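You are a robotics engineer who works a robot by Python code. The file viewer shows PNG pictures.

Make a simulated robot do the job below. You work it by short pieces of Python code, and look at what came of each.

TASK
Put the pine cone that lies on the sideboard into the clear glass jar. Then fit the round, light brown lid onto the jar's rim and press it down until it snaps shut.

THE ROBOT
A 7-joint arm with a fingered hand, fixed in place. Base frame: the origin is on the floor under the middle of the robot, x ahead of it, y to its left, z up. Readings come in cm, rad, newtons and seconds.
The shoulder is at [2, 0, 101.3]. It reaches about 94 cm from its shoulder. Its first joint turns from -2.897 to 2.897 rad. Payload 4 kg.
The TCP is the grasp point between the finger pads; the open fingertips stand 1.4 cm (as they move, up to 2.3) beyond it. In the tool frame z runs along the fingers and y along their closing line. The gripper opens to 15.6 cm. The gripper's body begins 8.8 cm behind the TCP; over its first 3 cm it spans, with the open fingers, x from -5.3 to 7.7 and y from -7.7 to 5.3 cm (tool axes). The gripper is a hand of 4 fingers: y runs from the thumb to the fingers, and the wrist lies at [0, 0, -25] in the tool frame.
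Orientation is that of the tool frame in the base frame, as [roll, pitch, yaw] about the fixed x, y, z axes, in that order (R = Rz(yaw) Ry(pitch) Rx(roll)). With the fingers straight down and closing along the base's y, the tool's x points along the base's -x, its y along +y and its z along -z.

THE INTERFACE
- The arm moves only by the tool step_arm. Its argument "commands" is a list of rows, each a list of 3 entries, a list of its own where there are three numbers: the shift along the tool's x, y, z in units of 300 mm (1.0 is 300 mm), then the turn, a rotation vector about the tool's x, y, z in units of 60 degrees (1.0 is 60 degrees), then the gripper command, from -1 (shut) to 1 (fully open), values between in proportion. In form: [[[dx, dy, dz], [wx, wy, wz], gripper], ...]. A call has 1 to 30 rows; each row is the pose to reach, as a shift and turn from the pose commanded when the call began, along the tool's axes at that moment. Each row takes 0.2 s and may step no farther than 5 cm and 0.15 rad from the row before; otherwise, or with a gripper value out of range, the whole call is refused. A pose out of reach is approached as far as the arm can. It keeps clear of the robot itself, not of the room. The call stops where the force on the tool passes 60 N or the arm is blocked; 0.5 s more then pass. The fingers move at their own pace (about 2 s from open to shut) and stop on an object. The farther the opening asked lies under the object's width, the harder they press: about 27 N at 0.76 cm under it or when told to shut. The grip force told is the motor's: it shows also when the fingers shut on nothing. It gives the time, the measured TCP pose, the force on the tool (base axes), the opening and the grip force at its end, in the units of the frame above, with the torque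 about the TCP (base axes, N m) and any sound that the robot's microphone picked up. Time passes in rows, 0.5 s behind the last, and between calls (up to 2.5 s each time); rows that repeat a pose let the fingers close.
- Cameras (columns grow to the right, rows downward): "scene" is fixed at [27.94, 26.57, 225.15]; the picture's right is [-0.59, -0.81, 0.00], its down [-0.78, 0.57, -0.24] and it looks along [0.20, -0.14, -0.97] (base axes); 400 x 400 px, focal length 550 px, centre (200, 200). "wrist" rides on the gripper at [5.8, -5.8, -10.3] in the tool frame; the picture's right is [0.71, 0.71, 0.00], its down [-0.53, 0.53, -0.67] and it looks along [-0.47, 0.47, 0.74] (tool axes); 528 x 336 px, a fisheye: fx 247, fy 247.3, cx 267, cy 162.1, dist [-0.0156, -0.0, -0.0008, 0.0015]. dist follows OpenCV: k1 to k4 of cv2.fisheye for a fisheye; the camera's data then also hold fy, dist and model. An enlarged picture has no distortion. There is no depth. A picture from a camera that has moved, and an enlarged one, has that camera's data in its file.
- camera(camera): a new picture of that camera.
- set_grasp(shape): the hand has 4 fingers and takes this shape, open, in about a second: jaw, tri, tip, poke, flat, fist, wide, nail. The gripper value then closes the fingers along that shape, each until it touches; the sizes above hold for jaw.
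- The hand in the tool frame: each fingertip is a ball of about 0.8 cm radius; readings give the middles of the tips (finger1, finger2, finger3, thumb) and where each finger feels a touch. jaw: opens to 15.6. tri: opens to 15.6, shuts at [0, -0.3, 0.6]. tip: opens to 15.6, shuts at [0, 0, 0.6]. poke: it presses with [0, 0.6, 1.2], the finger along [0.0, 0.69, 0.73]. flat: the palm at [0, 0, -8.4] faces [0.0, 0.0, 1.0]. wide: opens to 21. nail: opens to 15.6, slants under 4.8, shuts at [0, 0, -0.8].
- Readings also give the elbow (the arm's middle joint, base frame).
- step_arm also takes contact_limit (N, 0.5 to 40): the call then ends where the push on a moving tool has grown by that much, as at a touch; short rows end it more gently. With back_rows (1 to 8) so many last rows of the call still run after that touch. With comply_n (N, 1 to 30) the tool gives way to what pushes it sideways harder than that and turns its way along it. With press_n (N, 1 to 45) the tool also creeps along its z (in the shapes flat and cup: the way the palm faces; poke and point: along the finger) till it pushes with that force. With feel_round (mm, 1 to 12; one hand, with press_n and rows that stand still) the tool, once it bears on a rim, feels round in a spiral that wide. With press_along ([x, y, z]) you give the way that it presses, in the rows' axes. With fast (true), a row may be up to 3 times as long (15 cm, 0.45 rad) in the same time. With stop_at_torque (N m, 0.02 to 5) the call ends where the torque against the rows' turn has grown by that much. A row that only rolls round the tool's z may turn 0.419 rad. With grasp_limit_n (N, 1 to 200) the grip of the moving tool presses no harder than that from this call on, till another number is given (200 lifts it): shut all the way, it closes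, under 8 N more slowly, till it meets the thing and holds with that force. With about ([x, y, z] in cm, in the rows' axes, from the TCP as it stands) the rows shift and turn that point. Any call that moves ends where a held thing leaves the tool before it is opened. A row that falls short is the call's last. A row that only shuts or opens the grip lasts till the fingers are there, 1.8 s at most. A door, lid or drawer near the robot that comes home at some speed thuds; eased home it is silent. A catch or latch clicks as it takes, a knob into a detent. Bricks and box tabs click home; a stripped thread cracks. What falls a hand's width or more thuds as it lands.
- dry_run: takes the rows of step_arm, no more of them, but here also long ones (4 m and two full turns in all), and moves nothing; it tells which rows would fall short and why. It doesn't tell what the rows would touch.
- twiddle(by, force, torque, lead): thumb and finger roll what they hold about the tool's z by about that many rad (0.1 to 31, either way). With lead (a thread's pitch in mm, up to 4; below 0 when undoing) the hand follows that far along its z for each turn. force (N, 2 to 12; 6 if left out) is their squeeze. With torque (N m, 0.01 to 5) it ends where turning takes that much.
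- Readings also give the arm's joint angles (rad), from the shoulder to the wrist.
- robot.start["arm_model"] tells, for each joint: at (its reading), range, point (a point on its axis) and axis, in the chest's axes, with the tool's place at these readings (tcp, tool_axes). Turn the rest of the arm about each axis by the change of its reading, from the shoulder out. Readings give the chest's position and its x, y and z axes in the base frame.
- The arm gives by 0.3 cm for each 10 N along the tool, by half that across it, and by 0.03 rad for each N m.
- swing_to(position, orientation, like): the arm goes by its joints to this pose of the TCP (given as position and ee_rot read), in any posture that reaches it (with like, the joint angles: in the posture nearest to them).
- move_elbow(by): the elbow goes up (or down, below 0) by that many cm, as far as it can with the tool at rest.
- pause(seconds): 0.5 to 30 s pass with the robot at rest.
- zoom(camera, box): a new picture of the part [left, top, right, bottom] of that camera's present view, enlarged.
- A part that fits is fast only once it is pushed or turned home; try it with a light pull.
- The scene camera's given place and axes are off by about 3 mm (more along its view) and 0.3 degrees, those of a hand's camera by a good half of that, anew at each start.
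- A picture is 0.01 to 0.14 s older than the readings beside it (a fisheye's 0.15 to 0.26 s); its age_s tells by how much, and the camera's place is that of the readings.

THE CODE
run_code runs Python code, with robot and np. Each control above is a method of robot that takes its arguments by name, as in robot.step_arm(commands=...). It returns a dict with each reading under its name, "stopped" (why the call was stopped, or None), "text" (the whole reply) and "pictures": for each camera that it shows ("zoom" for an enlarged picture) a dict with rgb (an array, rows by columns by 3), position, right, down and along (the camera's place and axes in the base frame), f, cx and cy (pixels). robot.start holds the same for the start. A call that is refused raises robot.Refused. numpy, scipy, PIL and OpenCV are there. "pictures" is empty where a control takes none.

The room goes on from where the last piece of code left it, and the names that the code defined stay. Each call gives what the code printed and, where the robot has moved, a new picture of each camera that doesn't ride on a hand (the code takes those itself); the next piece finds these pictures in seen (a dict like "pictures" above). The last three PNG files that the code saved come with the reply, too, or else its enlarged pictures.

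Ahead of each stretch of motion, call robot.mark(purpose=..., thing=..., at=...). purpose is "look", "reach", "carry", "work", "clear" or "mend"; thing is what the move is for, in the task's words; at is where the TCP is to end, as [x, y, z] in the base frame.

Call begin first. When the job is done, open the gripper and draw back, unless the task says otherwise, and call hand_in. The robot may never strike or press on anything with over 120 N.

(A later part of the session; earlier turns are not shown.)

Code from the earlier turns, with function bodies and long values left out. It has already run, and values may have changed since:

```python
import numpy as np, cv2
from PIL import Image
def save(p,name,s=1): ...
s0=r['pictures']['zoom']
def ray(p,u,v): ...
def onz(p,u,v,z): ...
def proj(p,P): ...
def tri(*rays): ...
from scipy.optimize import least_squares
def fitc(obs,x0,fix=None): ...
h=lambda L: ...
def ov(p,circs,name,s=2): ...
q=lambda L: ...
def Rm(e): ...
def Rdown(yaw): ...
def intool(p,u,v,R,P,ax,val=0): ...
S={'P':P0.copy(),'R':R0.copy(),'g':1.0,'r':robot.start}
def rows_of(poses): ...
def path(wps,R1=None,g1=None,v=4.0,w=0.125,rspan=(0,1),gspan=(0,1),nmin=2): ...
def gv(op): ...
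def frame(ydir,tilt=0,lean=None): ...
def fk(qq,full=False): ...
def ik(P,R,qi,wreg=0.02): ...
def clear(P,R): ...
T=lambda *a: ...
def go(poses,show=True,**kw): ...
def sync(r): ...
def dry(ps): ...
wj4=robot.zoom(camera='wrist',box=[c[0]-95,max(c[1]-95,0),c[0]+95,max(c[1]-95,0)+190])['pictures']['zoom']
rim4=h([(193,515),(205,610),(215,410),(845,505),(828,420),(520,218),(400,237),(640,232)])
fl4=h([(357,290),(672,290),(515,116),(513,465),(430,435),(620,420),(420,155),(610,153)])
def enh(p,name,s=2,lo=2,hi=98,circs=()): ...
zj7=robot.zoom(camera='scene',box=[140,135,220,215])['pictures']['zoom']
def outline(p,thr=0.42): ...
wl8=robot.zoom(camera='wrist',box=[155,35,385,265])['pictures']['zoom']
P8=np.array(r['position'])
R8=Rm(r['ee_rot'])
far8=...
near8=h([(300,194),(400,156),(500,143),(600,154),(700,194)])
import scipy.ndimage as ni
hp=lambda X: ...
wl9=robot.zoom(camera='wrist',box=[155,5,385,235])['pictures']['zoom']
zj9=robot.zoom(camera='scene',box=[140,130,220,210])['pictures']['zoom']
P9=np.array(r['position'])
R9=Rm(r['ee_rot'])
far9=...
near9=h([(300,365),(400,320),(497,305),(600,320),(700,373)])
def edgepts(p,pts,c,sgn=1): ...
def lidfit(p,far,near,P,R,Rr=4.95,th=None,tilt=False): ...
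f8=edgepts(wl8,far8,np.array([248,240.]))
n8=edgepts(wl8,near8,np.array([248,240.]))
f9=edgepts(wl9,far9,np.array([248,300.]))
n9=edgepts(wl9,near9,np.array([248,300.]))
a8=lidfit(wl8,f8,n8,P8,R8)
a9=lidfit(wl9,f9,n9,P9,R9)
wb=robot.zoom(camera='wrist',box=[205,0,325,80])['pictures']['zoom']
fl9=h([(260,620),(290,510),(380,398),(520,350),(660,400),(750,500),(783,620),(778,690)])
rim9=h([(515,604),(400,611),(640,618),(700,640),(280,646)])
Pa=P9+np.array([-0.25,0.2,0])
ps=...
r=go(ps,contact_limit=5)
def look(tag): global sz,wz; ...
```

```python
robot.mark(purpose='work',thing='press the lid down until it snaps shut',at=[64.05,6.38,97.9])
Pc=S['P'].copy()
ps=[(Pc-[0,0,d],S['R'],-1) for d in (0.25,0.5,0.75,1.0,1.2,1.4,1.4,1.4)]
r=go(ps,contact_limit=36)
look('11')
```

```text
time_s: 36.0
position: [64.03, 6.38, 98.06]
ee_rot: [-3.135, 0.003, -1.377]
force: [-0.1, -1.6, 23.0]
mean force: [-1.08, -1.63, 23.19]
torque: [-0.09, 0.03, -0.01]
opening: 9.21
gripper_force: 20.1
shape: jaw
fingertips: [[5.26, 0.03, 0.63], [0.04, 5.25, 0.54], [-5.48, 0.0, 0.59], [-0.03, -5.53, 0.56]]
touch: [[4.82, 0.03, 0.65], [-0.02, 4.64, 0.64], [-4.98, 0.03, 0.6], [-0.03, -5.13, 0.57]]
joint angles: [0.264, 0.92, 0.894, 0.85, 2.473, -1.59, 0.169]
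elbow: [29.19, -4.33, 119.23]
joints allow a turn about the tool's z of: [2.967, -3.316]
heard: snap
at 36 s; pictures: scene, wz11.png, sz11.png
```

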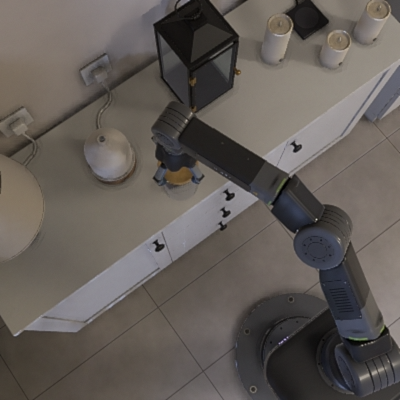

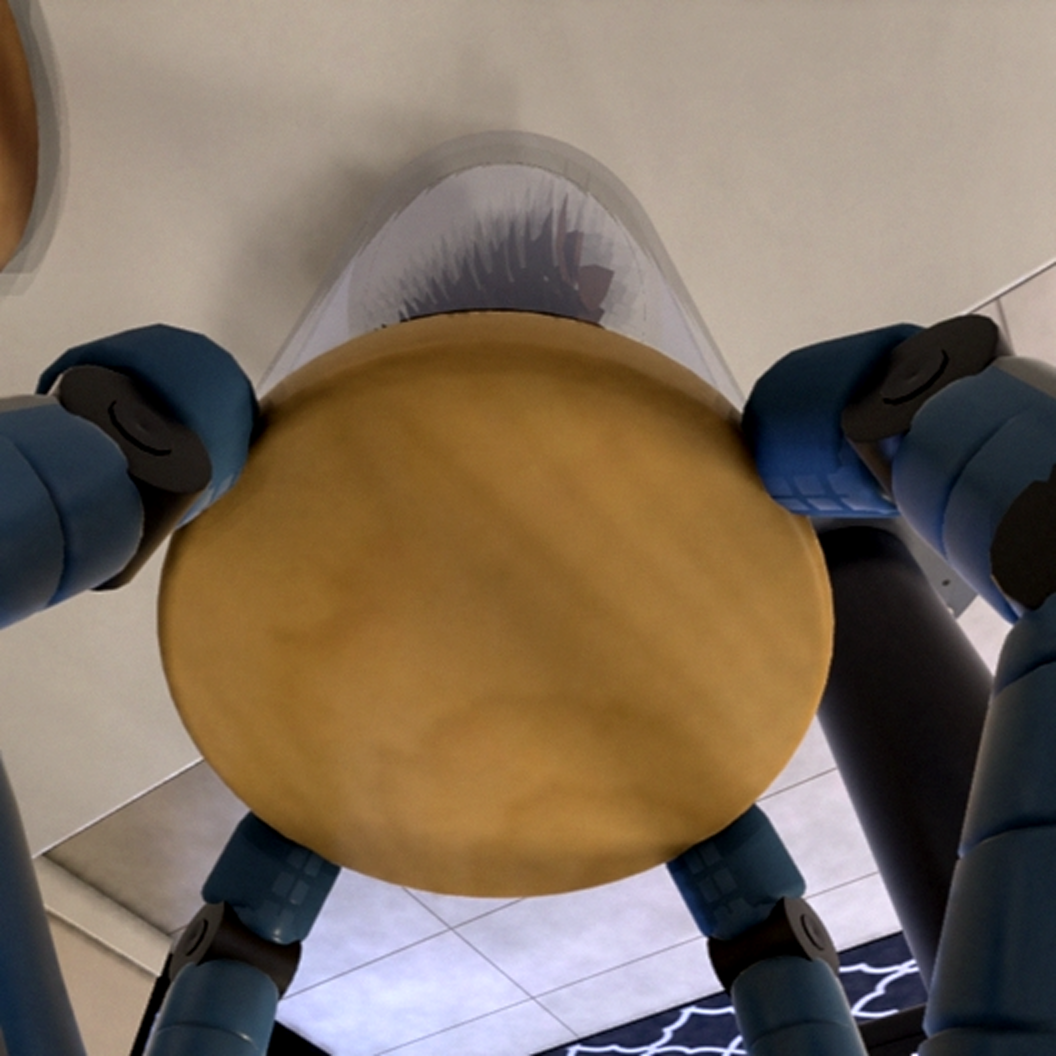

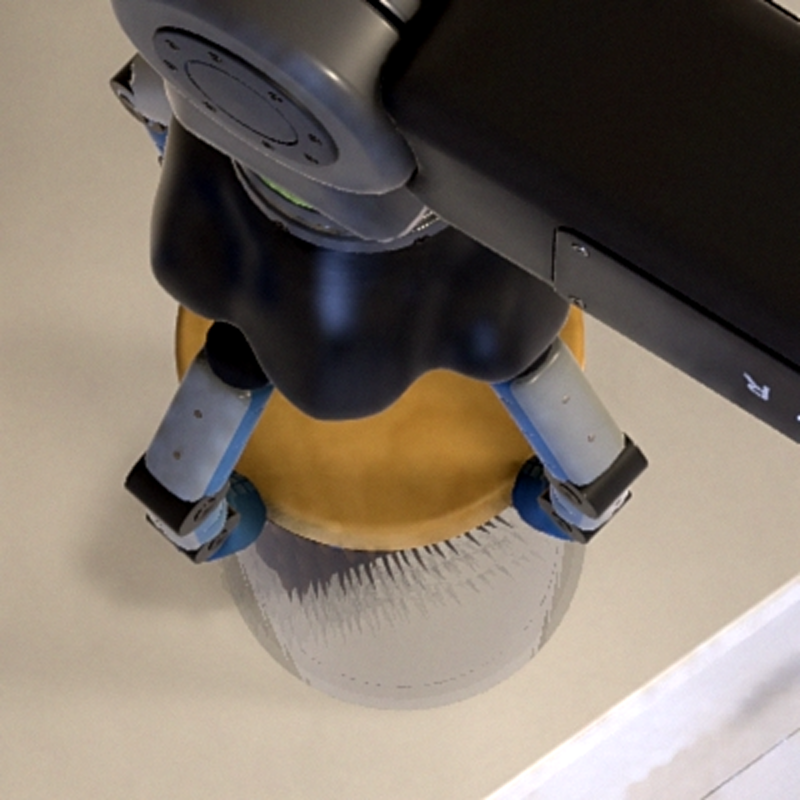

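```python
robot.mark(purpose='clear',thing='round, light brown lid',at=[50,0,110])
Pu=S['P']+[0,0,1.1]
ps=[(S['P']+[0,0,0.6],S['R'],-1),(Pu,S['R'],-1),(Pu,S['R'],gv(12.5))]
keep=dict(S); S['P']=Pu; S['g']=gv(12.5)
ps+=path([[63.8,6.3,101.8],[59,4,106],[50,0,110]],g1=1.0,v=3.4,gspan=(0.1,0.7))
S.update(keep)
t=robot.dry_run(commands=rows_of(ps))['text']; print(t); assert t.startswith('every row')
r=go(ps)
sz=robot.zoom(camera='scene',box=[140,130,220,210])['pictures']['zoom']; enh(sz,'sz12.png',2,1,99.5)
w12=robot.camera(camera='wrist')['pictures']['wrist']; save(w12,'w12.png',2)
sf=robot.zoom(camera='scene',box=[0,0,400,400])['pictures']['zoom']
Image.fromarray(np.hstack([s0['rgb'],sf['rgb']])).resize((1600,800),Image.LANCZOS).save('cmp.png')
```

```text
every row is in reach
fingertips at the last pose, as now bent (base frame): [[51.0, -5.2, 109.2], [44.9, -1.1, 109.2], [48.9, 5.4, 109.3], [55.4, 1.0, 109.3]]
time_s: 40.0
position: [50.16, -0.03, 110.13]
ee_rot: [-3.14, 0.002, -1.375]
force: [0.3, -0.1, 0.4]
torque: [-0.01, 0.0, 0.02]
opening: 15.61
gripper_force: 0.1
shape: jaw
fingertips: [[8.62, -0.01, 0.64], [-0.04, 8.61, 0.63], [-8.65, -0.03, 0.62], [-0.02, -8.62, 0.53]]
joint angles: [0.897, 0.55, 1.361, 1.342, 2.604, -1.656, 0.182]
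elbow: [15.87, -11.51, 128.54]
joints allow a turn about the tool's z of: [2.967, -3.491]
at 40 s; pictures: scene, sz12.png, w12.png, cmp.png
```

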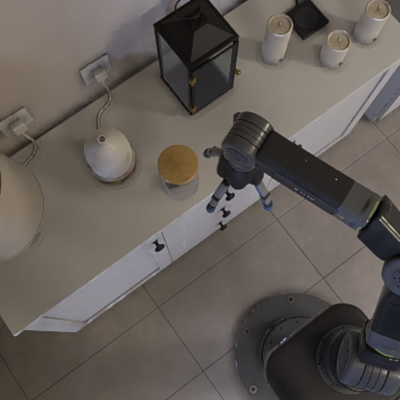

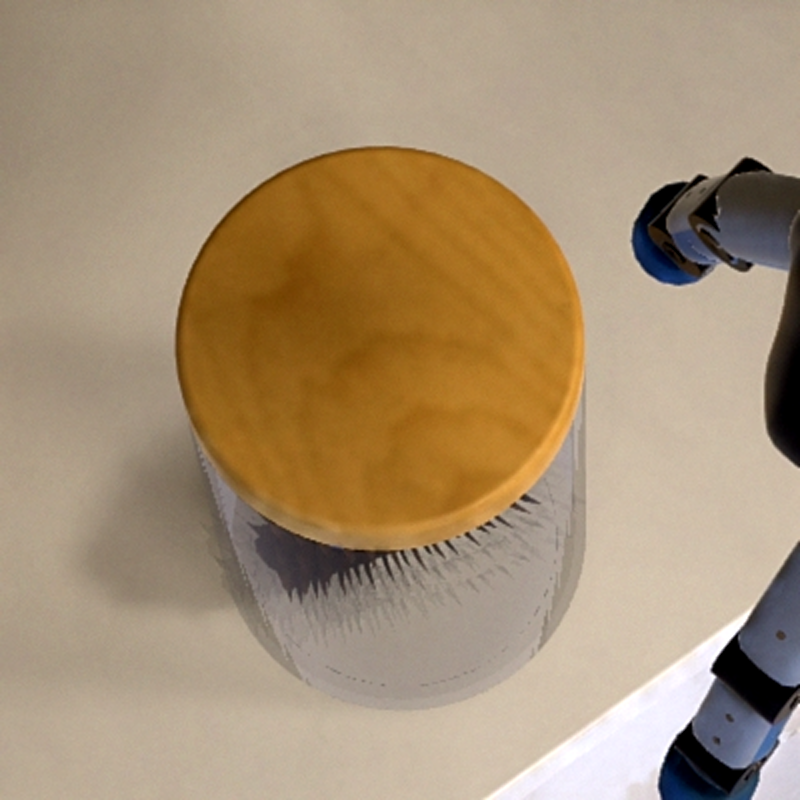

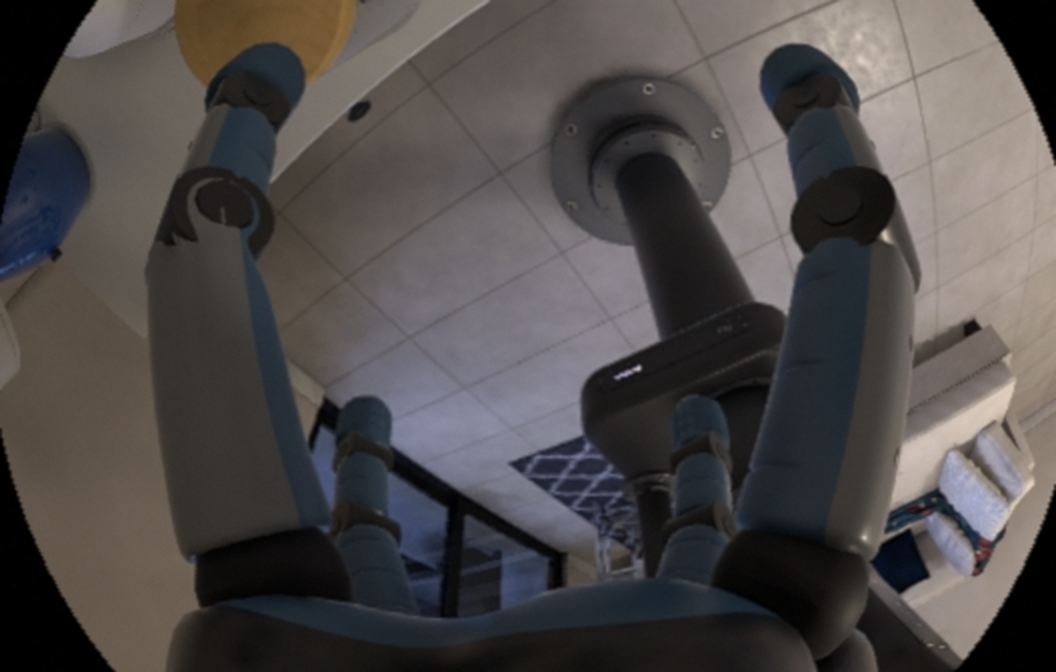

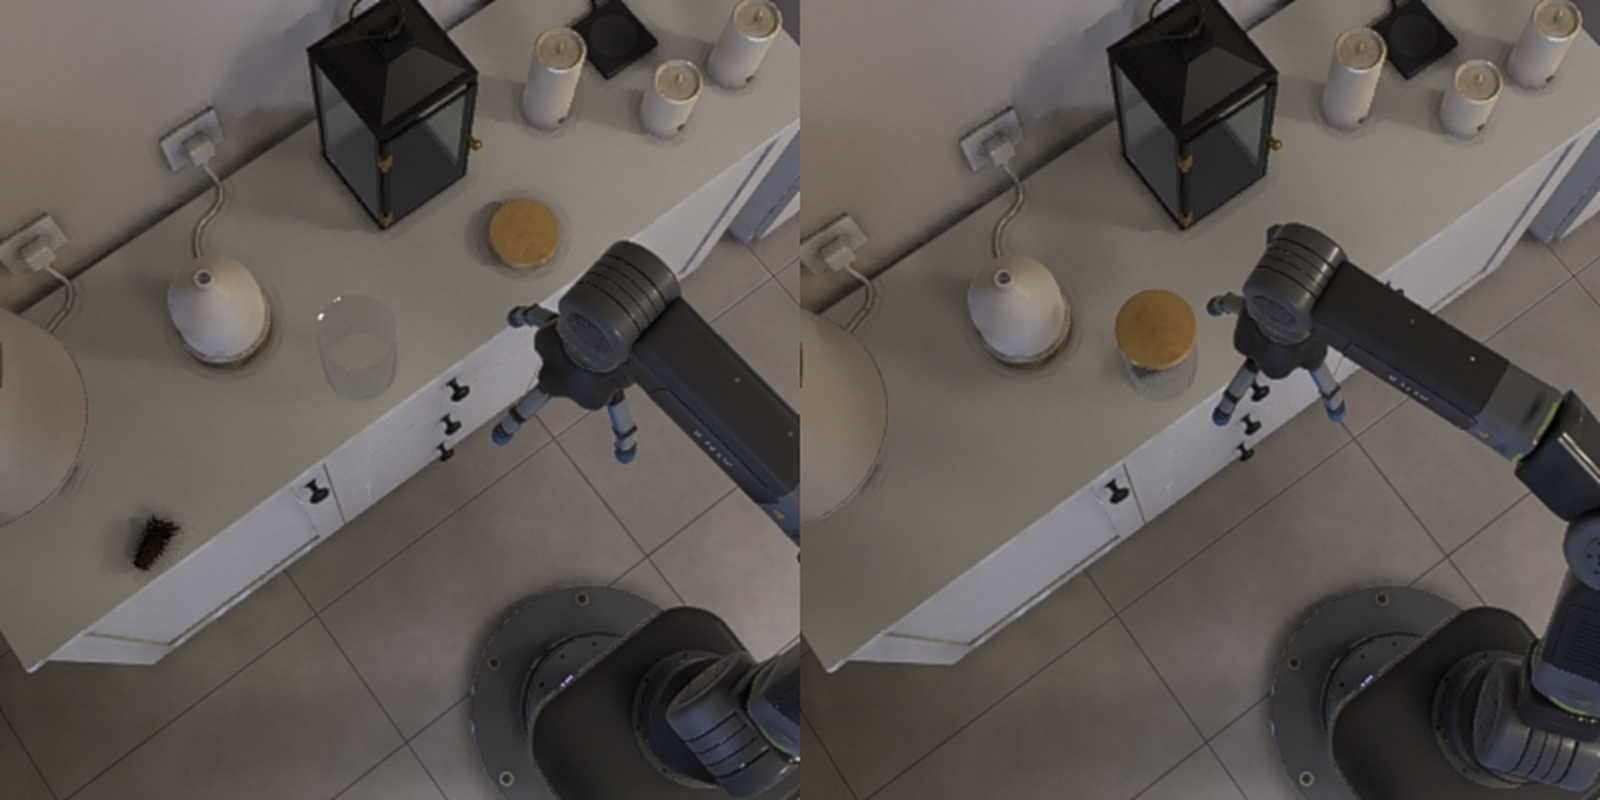

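Request:
hand_in()

```text
Handed in.
```

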